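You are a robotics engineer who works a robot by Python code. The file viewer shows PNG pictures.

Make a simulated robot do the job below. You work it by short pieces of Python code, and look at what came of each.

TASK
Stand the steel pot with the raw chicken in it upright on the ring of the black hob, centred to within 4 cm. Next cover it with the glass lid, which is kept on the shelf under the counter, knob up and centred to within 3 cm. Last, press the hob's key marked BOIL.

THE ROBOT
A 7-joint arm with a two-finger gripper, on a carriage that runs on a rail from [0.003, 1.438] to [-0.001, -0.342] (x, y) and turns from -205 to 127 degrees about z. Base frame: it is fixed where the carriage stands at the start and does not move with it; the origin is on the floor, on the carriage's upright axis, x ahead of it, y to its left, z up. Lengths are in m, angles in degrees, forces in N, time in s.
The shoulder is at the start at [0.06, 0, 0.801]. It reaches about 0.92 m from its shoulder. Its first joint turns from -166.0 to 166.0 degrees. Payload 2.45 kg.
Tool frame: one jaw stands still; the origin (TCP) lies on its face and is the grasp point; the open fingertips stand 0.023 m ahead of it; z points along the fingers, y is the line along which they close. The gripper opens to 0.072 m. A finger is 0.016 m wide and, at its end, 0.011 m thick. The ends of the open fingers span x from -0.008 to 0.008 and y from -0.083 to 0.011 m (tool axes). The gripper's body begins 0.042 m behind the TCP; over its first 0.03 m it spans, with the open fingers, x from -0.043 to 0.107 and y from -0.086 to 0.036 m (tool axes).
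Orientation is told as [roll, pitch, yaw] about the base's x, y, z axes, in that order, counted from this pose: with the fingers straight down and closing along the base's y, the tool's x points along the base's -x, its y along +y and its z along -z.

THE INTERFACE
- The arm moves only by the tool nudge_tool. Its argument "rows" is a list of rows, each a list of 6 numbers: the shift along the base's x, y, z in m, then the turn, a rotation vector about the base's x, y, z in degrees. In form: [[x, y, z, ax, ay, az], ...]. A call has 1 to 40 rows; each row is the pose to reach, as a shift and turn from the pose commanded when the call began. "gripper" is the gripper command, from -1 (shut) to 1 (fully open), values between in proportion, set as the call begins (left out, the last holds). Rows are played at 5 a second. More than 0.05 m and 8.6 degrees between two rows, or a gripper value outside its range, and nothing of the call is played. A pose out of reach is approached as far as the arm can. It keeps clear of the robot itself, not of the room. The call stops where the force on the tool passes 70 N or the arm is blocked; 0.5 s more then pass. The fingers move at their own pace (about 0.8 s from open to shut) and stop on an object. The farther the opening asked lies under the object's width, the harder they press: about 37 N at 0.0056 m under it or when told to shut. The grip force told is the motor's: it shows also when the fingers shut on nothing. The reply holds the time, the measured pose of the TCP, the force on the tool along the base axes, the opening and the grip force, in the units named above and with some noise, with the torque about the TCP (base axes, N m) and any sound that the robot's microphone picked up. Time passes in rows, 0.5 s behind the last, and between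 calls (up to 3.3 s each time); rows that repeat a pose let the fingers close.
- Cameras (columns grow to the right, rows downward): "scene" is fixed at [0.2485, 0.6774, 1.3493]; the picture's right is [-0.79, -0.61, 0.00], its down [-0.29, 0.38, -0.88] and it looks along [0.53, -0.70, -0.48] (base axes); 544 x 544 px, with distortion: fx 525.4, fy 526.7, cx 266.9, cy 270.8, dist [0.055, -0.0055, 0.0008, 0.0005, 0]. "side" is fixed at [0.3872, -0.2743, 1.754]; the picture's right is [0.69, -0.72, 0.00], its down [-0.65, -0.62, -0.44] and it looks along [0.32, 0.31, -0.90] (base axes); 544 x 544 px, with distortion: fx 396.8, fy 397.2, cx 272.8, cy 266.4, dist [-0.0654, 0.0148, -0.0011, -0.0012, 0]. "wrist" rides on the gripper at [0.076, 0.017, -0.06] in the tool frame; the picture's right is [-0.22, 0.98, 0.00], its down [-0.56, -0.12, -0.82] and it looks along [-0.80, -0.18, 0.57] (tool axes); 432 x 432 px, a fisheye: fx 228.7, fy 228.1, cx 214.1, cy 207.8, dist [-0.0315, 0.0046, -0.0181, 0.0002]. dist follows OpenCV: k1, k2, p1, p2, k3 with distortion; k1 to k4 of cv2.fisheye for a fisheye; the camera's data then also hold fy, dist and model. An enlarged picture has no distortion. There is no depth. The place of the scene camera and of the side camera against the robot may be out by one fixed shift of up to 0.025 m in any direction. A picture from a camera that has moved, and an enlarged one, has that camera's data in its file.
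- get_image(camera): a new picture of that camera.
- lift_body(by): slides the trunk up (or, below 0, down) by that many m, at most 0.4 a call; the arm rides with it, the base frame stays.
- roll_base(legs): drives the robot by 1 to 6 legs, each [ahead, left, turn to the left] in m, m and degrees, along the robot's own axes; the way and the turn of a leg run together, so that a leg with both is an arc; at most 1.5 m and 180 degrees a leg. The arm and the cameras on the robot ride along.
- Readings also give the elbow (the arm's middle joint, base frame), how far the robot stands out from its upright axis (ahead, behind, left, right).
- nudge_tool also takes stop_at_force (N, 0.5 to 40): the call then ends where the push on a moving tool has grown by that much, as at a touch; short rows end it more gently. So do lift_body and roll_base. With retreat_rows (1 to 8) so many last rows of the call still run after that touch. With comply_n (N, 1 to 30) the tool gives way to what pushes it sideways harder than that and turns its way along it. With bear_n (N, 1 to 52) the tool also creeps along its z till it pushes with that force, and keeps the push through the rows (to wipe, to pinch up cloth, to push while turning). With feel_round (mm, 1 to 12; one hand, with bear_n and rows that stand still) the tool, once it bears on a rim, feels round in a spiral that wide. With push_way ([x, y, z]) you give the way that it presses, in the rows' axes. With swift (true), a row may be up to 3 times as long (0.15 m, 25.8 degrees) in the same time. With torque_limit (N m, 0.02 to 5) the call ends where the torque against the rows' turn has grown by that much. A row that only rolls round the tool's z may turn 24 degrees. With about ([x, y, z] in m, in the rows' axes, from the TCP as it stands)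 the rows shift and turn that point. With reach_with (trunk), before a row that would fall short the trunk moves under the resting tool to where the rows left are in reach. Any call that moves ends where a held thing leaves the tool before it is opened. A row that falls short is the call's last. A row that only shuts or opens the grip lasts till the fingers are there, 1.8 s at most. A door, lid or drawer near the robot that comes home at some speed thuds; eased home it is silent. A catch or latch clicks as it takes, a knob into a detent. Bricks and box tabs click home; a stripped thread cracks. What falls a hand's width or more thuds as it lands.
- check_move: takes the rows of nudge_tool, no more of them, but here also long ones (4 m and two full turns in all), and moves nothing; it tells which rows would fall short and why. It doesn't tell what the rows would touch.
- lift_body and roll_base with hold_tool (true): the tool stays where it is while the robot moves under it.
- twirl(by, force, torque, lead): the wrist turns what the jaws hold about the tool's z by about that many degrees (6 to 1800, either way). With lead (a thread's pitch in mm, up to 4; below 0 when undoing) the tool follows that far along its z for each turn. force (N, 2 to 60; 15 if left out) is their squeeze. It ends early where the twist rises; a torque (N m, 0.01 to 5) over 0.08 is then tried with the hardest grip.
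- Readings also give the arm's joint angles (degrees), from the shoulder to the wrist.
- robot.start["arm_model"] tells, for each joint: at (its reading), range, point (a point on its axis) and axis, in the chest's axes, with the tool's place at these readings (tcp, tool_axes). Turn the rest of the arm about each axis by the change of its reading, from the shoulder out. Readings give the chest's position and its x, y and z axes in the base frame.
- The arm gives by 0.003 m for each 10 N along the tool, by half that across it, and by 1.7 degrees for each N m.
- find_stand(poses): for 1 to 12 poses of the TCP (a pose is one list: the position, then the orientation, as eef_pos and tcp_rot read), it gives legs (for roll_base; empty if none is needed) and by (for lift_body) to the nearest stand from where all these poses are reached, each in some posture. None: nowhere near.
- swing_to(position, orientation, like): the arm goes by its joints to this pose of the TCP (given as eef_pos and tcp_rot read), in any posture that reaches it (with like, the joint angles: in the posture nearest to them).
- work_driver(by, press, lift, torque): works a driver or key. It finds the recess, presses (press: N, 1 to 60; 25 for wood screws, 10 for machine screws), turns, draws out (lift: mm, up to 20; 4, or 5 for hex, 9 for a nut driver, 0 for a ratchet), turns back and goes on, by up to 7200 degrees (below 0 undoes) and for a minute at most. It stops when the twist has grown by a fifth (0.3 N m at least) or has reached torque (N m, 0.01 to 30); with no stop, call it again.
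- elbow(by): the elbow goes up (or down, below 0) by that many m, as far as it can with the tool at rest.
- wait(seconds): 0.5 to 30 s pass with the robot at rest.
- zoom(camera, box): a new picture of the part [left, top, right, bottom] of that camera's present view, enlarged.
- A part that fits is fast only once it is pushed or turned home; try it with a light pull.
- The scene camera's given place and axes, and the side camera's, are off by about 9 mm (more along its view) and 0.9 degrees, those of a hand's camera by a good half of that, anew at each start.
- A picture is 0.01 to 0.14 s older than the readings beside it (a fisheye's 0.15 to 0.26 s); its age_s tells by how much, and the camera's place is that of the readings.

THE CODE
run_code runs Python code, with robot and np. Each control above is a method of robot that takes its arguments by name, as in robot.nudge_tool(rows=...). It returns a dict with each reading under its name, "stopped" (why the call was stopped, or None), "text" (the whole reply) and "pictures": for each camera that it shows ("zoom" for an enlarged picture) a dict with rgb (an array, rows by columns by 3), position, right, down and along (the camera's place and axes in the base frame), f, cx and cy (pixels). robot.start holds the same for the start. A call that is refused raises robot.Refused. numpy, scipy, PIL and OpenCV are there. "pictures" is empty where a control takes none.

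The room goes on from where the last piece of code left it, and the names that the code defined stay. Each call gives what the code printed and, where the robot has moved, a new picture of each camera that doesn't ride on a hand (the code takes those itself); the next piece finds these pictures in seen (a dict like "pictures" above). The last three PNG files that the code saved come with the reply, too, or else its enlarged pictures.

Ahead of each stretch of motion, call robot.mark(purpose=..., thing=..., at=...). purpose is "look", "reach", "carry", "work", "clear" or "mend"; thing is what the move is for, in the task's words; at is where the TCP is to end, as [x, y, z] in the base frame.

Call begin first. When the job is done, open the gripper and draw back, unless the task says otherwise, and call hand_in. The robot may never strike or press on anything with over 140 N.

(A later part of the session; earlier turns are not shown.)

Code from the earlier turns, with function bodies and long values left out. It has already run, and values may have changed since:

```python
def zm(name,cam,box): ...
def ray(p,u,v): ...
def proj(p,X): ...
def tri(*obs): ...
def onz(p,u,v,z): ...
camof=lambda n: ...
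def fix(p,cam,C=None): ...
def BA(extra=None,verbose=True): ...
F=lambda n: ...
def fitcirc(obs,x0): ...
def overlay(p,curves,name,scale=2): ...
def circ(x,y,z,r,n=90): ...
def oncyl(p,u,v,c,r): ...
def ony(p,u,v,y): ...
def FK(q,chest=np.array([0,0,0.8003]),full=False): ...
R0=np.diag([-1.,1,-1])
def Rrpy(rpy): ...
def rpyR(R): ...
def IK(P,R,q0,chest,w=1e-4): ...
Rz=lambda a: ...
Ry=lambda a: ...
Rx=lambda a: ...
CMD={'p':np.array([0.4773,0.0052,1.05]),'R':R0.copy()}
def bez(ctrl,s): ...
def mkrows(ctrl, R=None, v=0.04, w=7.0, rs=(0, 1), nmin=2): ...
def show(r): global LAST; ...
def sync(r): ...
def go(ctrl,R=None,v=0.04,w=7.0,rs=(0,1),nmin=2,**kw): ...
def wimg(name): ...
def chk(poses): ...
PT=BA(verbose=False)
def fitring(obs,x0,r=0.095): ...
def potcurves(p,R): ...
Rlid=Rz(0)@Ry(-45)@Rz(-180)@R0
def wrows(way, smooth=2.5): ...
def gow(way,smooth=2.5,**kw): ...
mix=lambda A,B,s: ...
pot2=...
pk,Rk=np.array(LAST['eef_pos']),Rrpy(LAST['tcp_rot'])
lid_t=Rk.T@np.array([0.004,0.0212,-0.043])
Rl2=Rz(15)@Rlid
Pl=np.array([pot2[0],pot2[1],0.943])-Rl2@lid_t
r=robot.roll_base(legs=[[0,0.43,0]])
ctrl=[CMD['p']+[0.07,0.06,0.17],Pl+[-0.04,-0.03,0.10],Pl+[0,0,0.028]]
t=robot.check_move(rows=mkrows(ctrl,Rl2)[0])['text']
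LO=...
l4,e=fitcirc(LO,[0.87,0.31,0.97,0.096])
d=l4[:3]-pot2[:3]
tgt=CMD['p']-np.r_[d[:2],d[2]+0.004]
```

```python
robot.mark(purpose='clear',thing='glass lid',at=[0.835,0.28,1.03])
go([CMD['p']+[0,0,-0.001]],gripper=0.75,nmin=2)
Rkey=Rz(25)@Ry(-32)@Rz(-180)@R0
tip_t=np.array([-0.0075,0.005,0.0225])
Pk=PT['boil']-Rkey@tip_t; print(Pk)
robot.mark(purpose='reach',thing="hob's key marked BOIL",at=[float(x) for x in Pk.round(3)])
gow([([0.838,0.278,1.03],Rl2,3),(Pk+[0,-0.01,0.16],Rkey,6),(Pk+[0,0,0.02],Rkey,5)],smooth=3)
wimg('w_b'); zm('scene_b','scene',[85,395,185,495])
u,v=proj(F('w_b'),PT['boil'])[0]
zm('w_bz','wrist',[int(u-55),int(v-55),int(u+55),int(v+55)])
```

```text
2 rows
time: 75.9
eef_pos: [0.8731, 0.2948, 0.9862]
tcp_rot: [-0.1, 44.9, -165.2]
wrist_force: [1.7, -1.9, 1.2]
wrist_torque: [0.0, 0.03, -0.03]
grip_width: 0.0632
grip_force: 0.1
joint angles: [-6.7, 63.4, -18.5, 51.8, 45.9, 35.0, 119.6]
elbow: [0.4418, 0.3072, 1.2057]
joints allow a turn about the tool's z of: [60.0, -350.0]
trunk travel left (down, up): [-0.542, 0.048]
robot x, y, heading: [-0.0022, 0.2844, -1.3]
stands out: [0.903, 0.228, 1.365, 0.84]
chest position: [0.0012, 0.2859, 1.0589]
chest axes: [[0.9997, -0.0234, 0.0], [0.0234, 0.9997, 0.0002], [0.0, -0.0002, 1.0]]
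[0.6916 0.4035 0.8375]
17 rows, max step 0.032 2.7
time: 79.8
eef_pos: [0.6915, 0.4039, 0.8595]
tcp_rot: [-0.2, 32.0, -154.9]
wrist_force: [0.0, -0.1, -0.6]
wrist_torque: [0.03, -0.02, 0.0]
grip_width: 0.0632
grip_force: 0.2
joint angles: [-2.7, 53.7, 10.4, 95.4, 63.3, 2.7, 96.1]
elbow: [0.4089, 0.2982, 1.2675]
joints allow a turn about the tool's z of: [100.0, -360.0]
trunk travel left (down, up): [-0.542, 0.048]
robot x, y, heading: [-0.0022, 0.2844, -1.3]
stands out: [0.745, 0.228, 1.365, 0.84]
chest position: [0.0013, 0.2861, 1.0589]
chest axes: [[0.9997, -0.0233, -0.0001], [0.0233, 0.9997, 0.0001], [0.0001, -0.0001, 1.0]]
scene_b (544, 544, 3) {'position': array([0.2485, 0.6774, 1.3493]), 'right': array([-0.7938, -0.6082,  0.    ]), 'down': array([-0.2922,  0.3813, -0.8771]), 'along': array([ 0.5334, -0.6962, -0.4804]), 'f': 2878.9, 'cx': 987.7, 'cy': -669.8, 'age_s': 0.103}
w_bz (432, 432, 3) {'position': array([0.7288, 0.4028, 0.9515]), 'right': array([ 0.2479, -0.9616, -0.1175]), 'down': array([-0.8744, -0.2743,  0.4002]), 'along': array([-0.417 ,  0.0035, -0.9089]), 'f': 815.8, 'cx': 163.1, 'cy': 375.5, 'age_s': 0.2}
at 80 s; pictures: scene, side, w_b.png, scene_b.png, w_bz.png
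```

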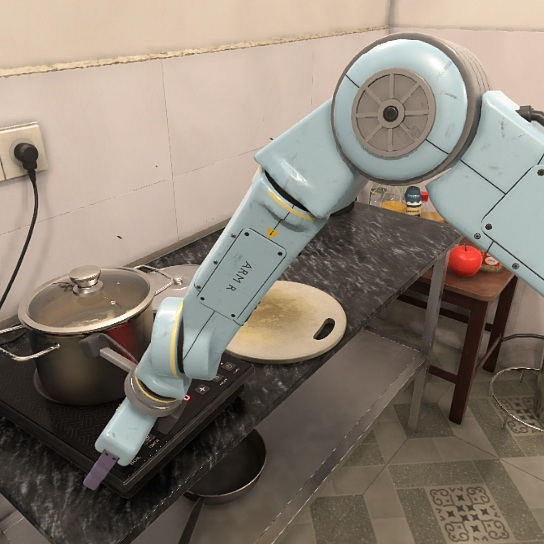

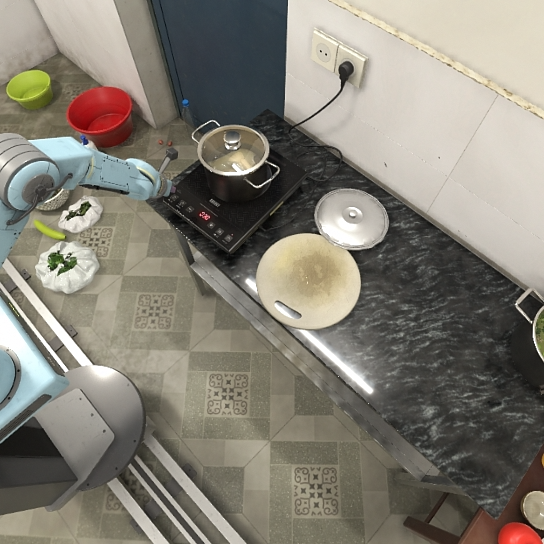

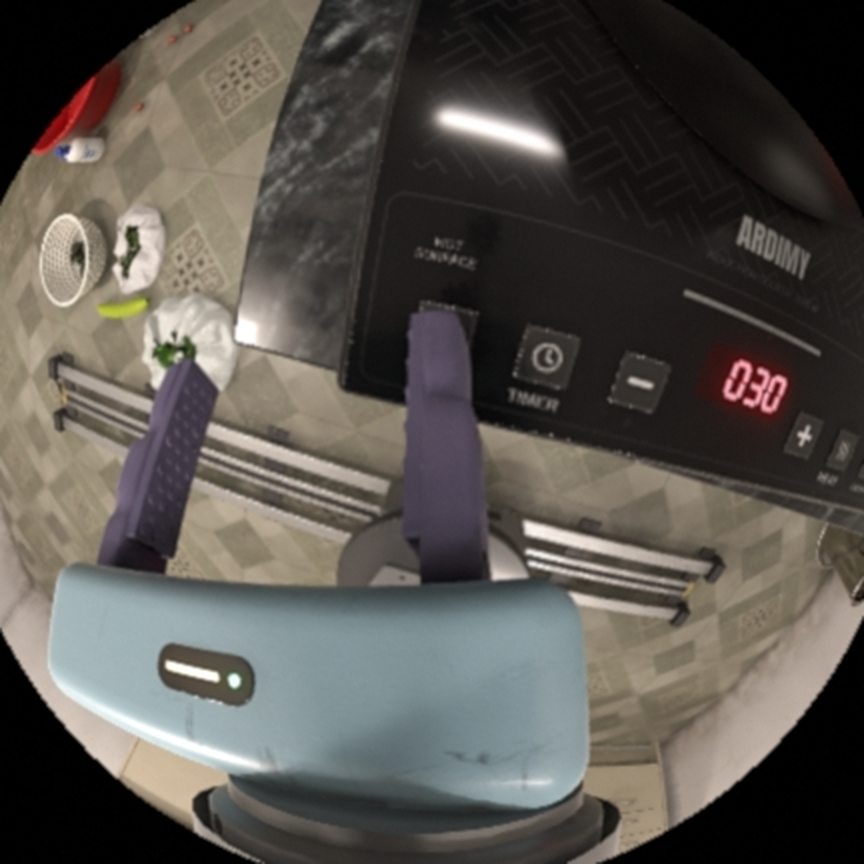

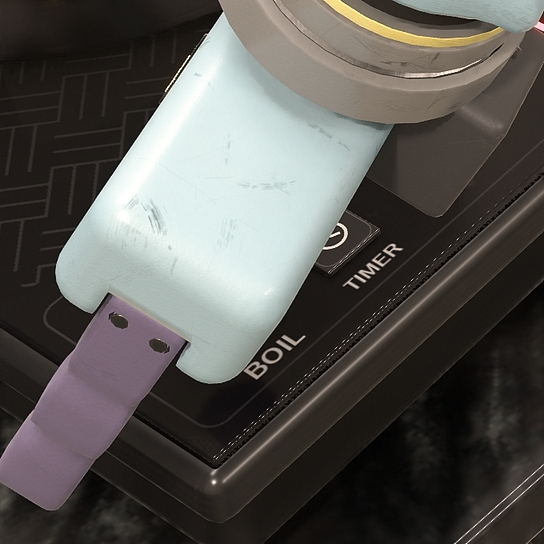

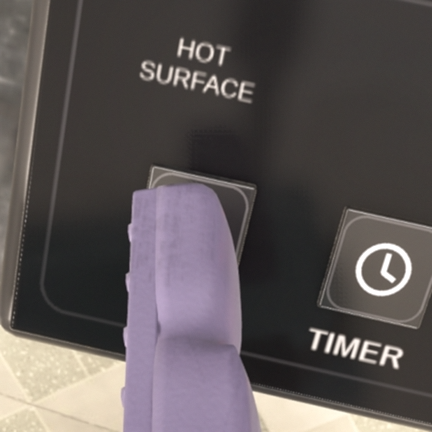

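```python
tm=onz(F('w_bz'),384,270,0.8145); print('timer',tm,PT['timer'])
print('boil far corners',onz(F('w_bz'),152,166,0.8145),onz(F('w_bz'),256,184,0.8145))
print('hob left edge',onz(F('w_bz'),2,325,0.8135),onz(F('w_bz'),32,5,0.8135))
p,R=np.array(LAST['eef_pos']),Rrpy(LAST['tcp_rot'])
print('tip',p+R@tip_t,'other tip',p+R@[-0.008,-0.0632,0.023])
print('boil est',tm+PT['boil']-PT['timer'])
print(tri((F('w_bz'),384,270),(F('scene_keys'),167,337)))
```

```text
timer [0.7008 0.3723 0.8145] [0.7012 0.3685 0.8145]
boil far corners [0.7066 0.4134 0.8145] [0.7084 0.3965 0.8145]
hob left edge [0.6717 0.4328 0.8135] [0.7248 0.4374 0.8135]
tip [0.6986 0.4018 0.8364] other tip [0.6694 0.4634 0.8359]
boil est [0.6984 0.4052 0.8144]
(array([0.7005, 0.3709, 0.8156]), array([0.0017, 0.0017]))
at 80 s; pictures: none, as the robot has not moved
```

```python
robot.mark(purpose='work',thing="hob's key marked BOIL",at=[0.6915,0.4065,0.836])
rows=[[0,0.001,-0.004,0,0,0],[0,0.0022,-0.009,0,0,0],[0,0.0028,-0.014,0,0,0]]+[[0,0.0028,z,0,0,0] for z in (-0.0175,-0.020,-0.022,-0.024,-0.026,-0.028)]+[[0,0.0028,-0.018,0,0,0],[-0.004,0.0028,0.002,0,0,0],[-0.008,0.0028,0.012,0,0,0]]
r=robot.nudge_tool(rows=rows,stop_at_force=7,retreat_rows=3); show(r); sync(r)
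wimg('w_b2'); zm('side_b2','side',[150,115,320,285])
```

```text
time: 83.3
eef_pos: [0.6833, 0.4031, 0.876]
tcp_rot: [-0.2, 32.0, -155.0]
wrist_force: [0.5, 0.8, 0.3]
wrist_torque: [0.01, 0.01, 0.05]
grip_width: 0.0632
grip_force: 0.0
joint angles: [-3.0, 51.3, 9.9, 97.6, 64.1, 3.2, 95.8]
elbow: [0.4018, 0.3039, 1.2822]
joints allow a turn about the tool's z of: [100.0, -360.0]
a touch in row 9; it went on from row 10
trunk travel left (down, up): [-0.542, 0.048]
robot x, y, heading: [-0.0022, 0.2844, -1.3]
stands out: [0.737, 0.228, 1.365, 0.84]
chest position: [0.0013, 0.2861, 1.0589]
chest axes: [[0.9997, -0.0232, -0.0001], [0.0232, 0.9997, 0.0], [0.0001, 0.0, 1.0]]
heard: click
side_b2 (544, 544, 3) {'position': array([ 0.3872, -0.2743,  1.754 ]), 'right': array([ 0.691 , -0.7228,  0.    ]), 'down': array([-0.6482, -0.6197, -0.4425]), 'along': array([ 0.3199,  0.3058, -0.8967]), 'f': 1254.1, 'cx': 392.9, 'cy': 484.5, 'age_s': 0.102}
at 83 s; pictures: scene, side, w_b2.png, side_b2.png
```

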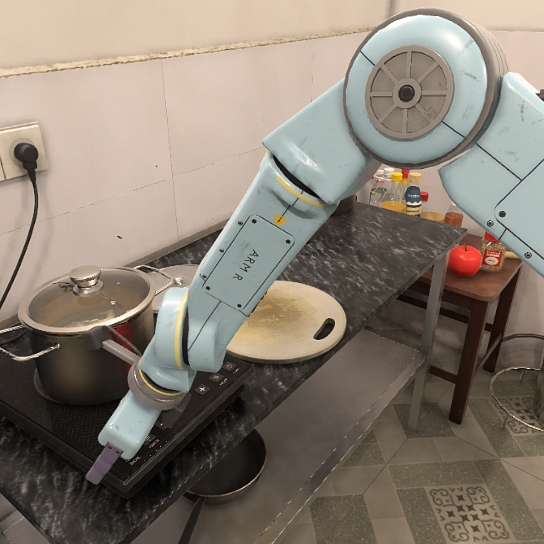

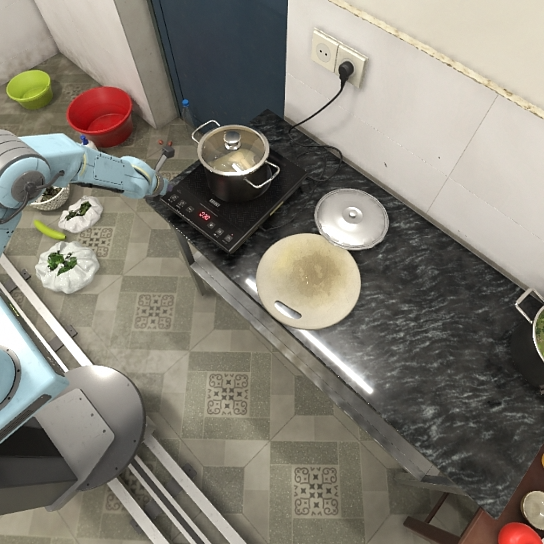

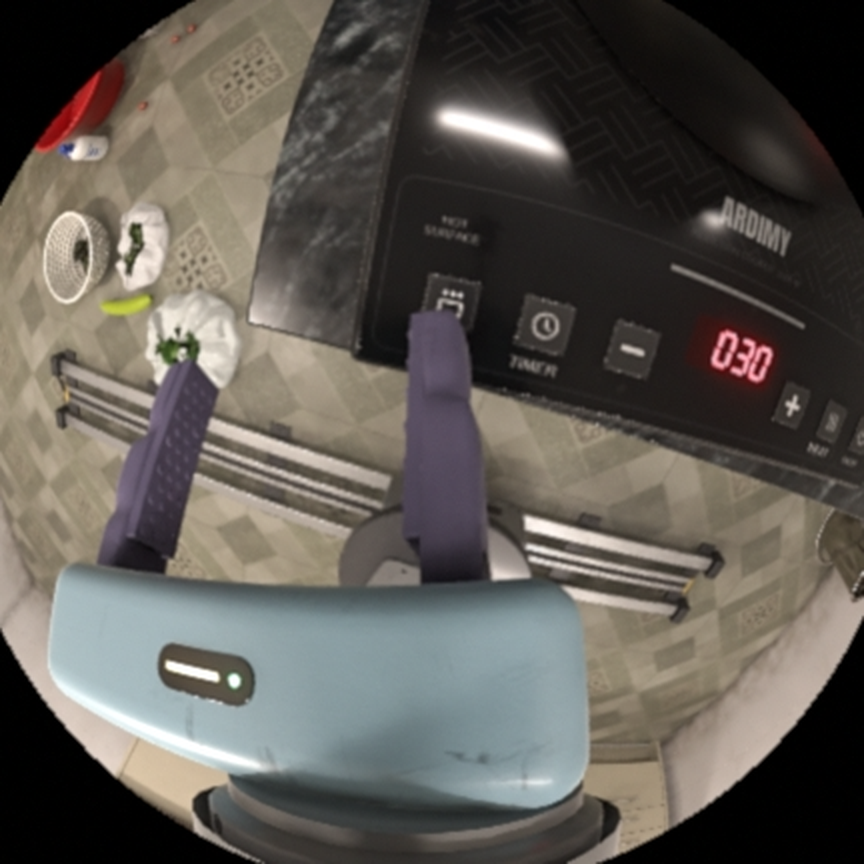

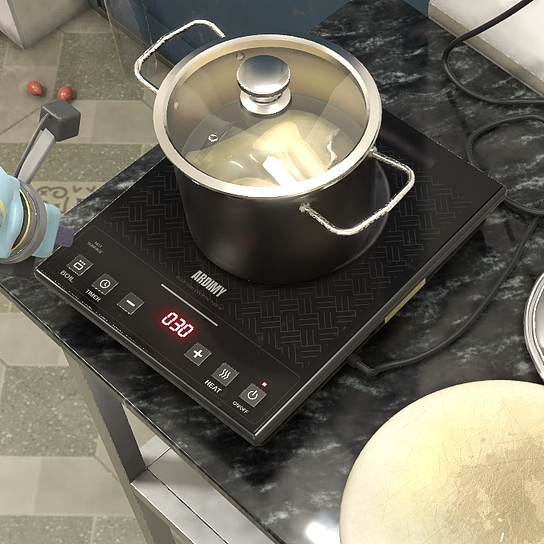

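```python
robot.mark(purpose='clear',thing="hob's key marked BOIL",at=[0.56,0.33,1.0])
go([[0.66,0.39,0.95],[0.56,0.33,1.0]],Rz(25)@Ry(-18)@Rz(-180)@R0,gripper=1)
zm('scene_f','scene',[0,240,260,500]); zm('side_f','side',[150,115,320,285])
kn=np.array([pot2[0],pot2[1],0.985])
overlay(F('scene_f'),[circ(*pot2),circ(*kn,0.0215)],'o1.png'); overlay(F('side_f'),[circ(*pot2),circ(*kn,0.0215)],'o2.png')
print(tri((F('side_f'),263,73),(fix(robot.get_image(camera='scene')['pictures']['scene'],'scene'),85,273)),pot2,PT['ring'])
```

```text
7 rows
time: 85.1
eef_pos: [0.5583, 0.3319, 1.0001]
tcp_rot: [0.2, 17.9, -155.1]
wrist_force: [-0.1, -0.1, -0.2]
wrist_torque: [0.0, -0.01, 0.02]
grip_width: 0.0722
grip_force: 0.2
joint angles: [-24.9, 29.1, -26.6, 114.9, 35.3, 33.1, 111.4]
elbow: [0.2731, 0.3595, 1.3952]
joints allow a turn about the tool's z of: [140.0, -360.0]
trunk travel left (down, up): [-0.542, 0.048]
robot x, y, heading: [-0.0022, 0.2844, -1.3]
stands out: [0.638, 0.228, 1.365, 0.84]
chest position: [0.0013, 0.2863, 1.0589]
chest axes: [[0.9997, -0.0232, -0.0001], [0.0232, 0.9997, -0.0001], [0.0001, 0.0001, 1.0]]
scene_f (544, 544, 3) {'position': array([0.2485, 0.6774, 1.3493]), 'right': array([-0.7938, -0.6082,  0.    ]), 'down': array([-0.2922,  0.3813, -0.8771]), 'along': array([ 0.5334, -0.6962, -0.4804]), 'f': 1112.6, 'cx': 558.2, 'cy': 65.0, 'age_s': 0.101}
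side_f (544, 544, 3) {'position': array([ 0.3872, -0.2743,  1.754 ]), 'right': array([ 0.691 , -0.7228,  0.    ]), 'down': array([-0.6482, -0.6197, -0.4425]), 'along': array([ 0.3199,  0.3058, -0.8967]), 'f': 1254.1, 'cx': 392.9, 'cy': 484.5, 'age_s': 0.096}
(array([0.8687, 0.3136, 0.9884]), array([0.0011, 0.0011])) [0.8708 0.3136 0.9432 0.0949] [0.8887 0.3138 0.8133]
at 85 s; pictures: scene, side, side_f.png, o1.png, o2.png
```

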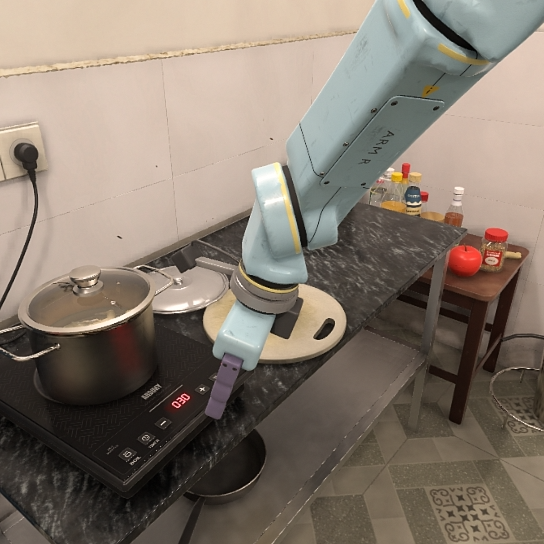

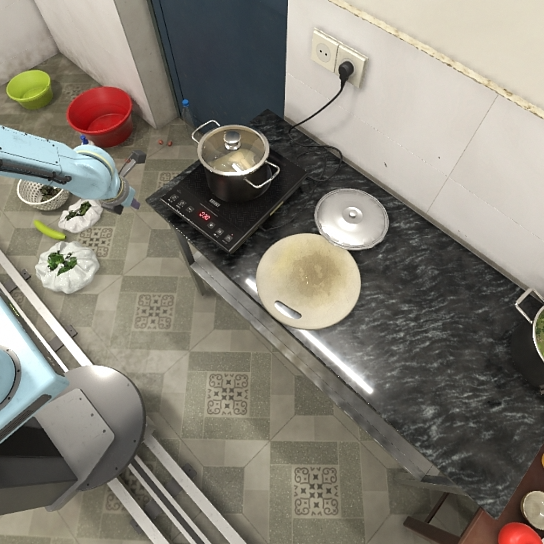

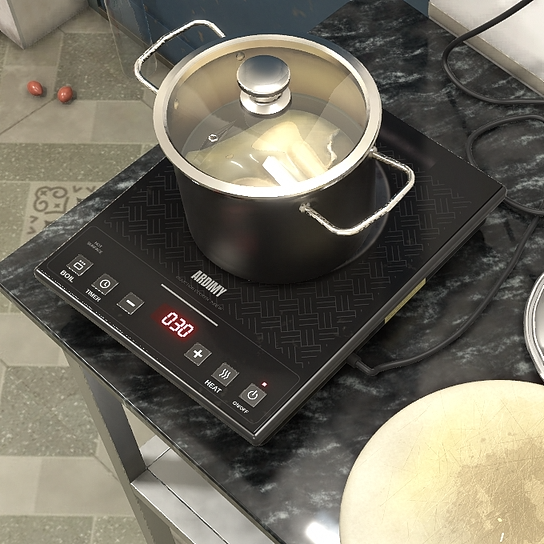

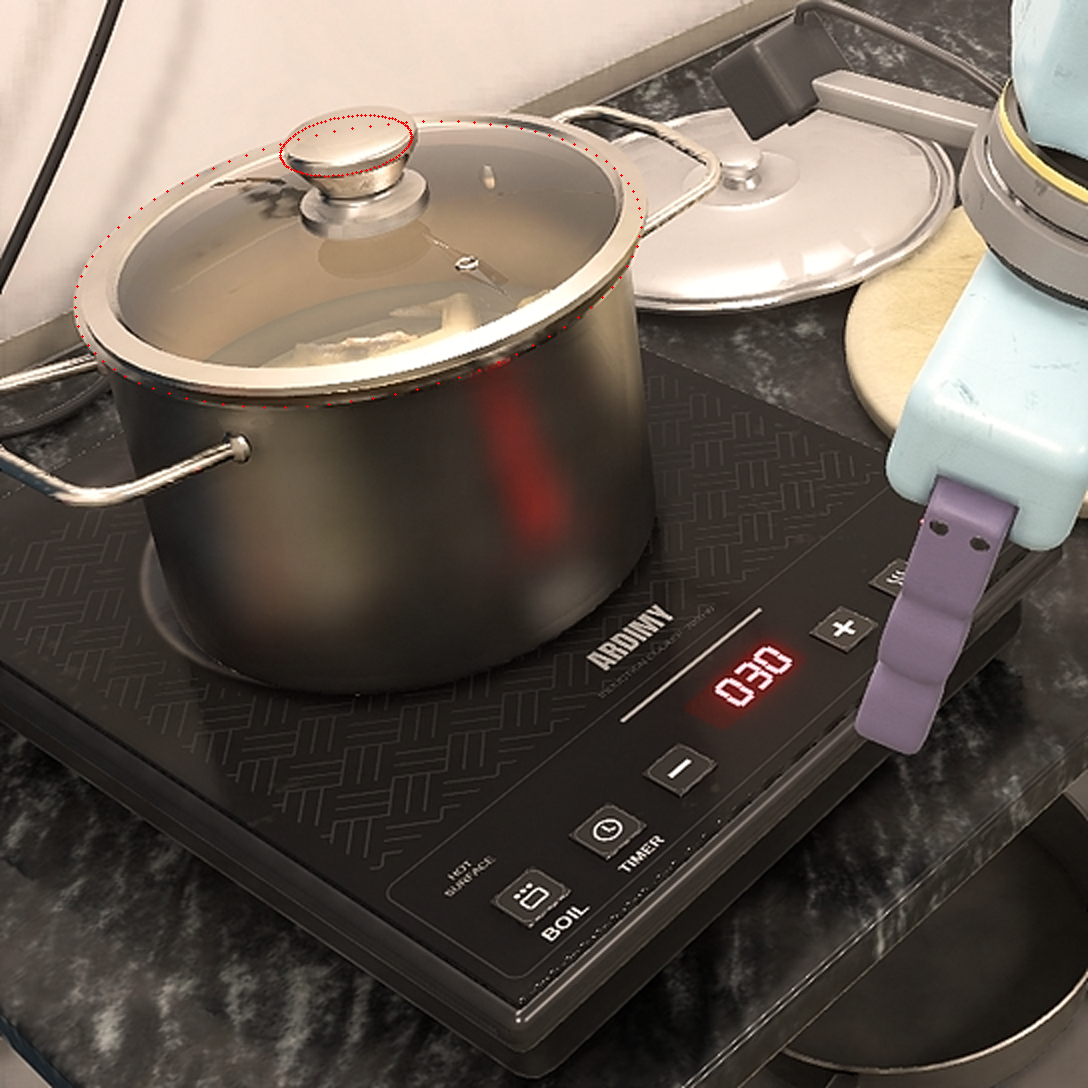

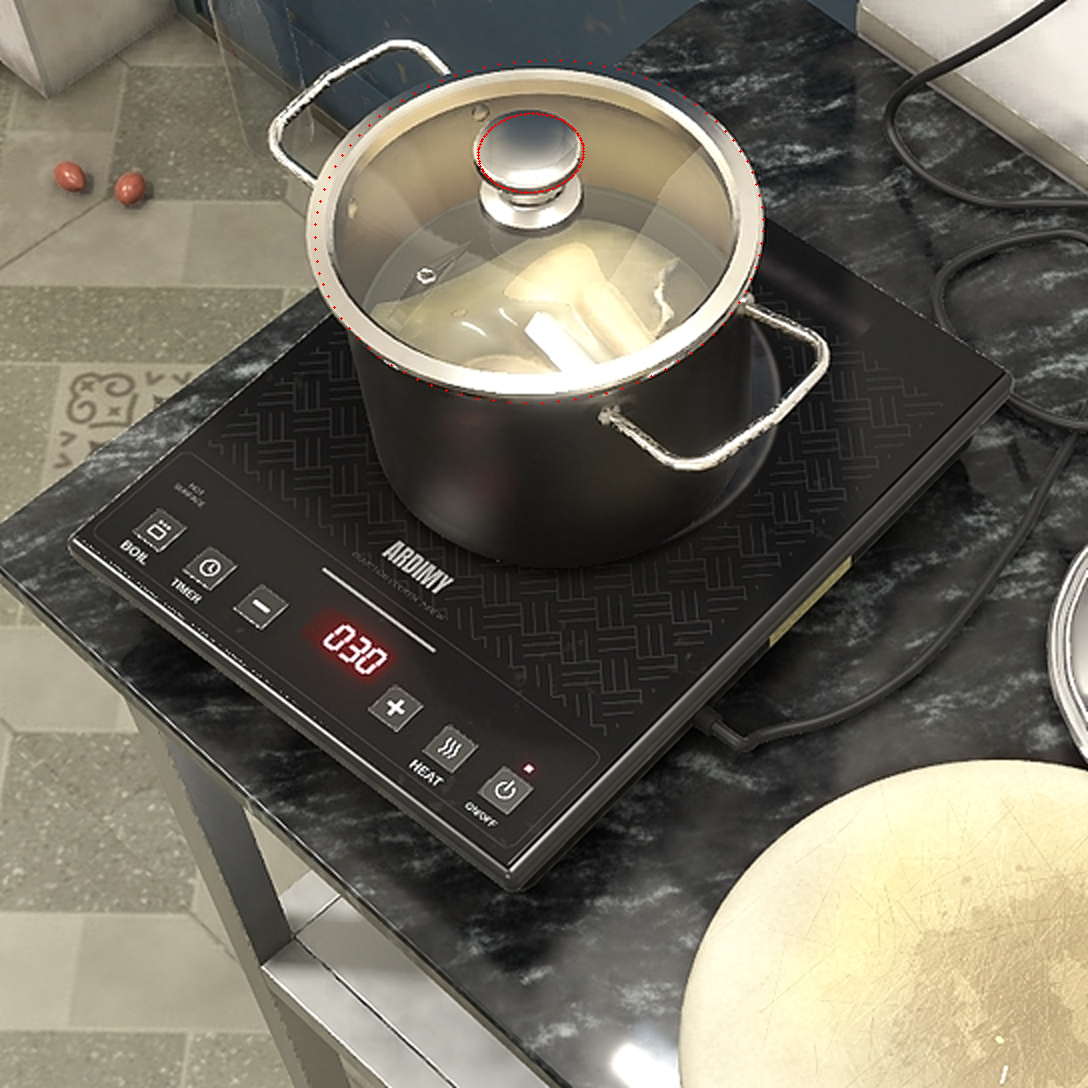

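Request:
hand_in()

```text
Handed in.
```

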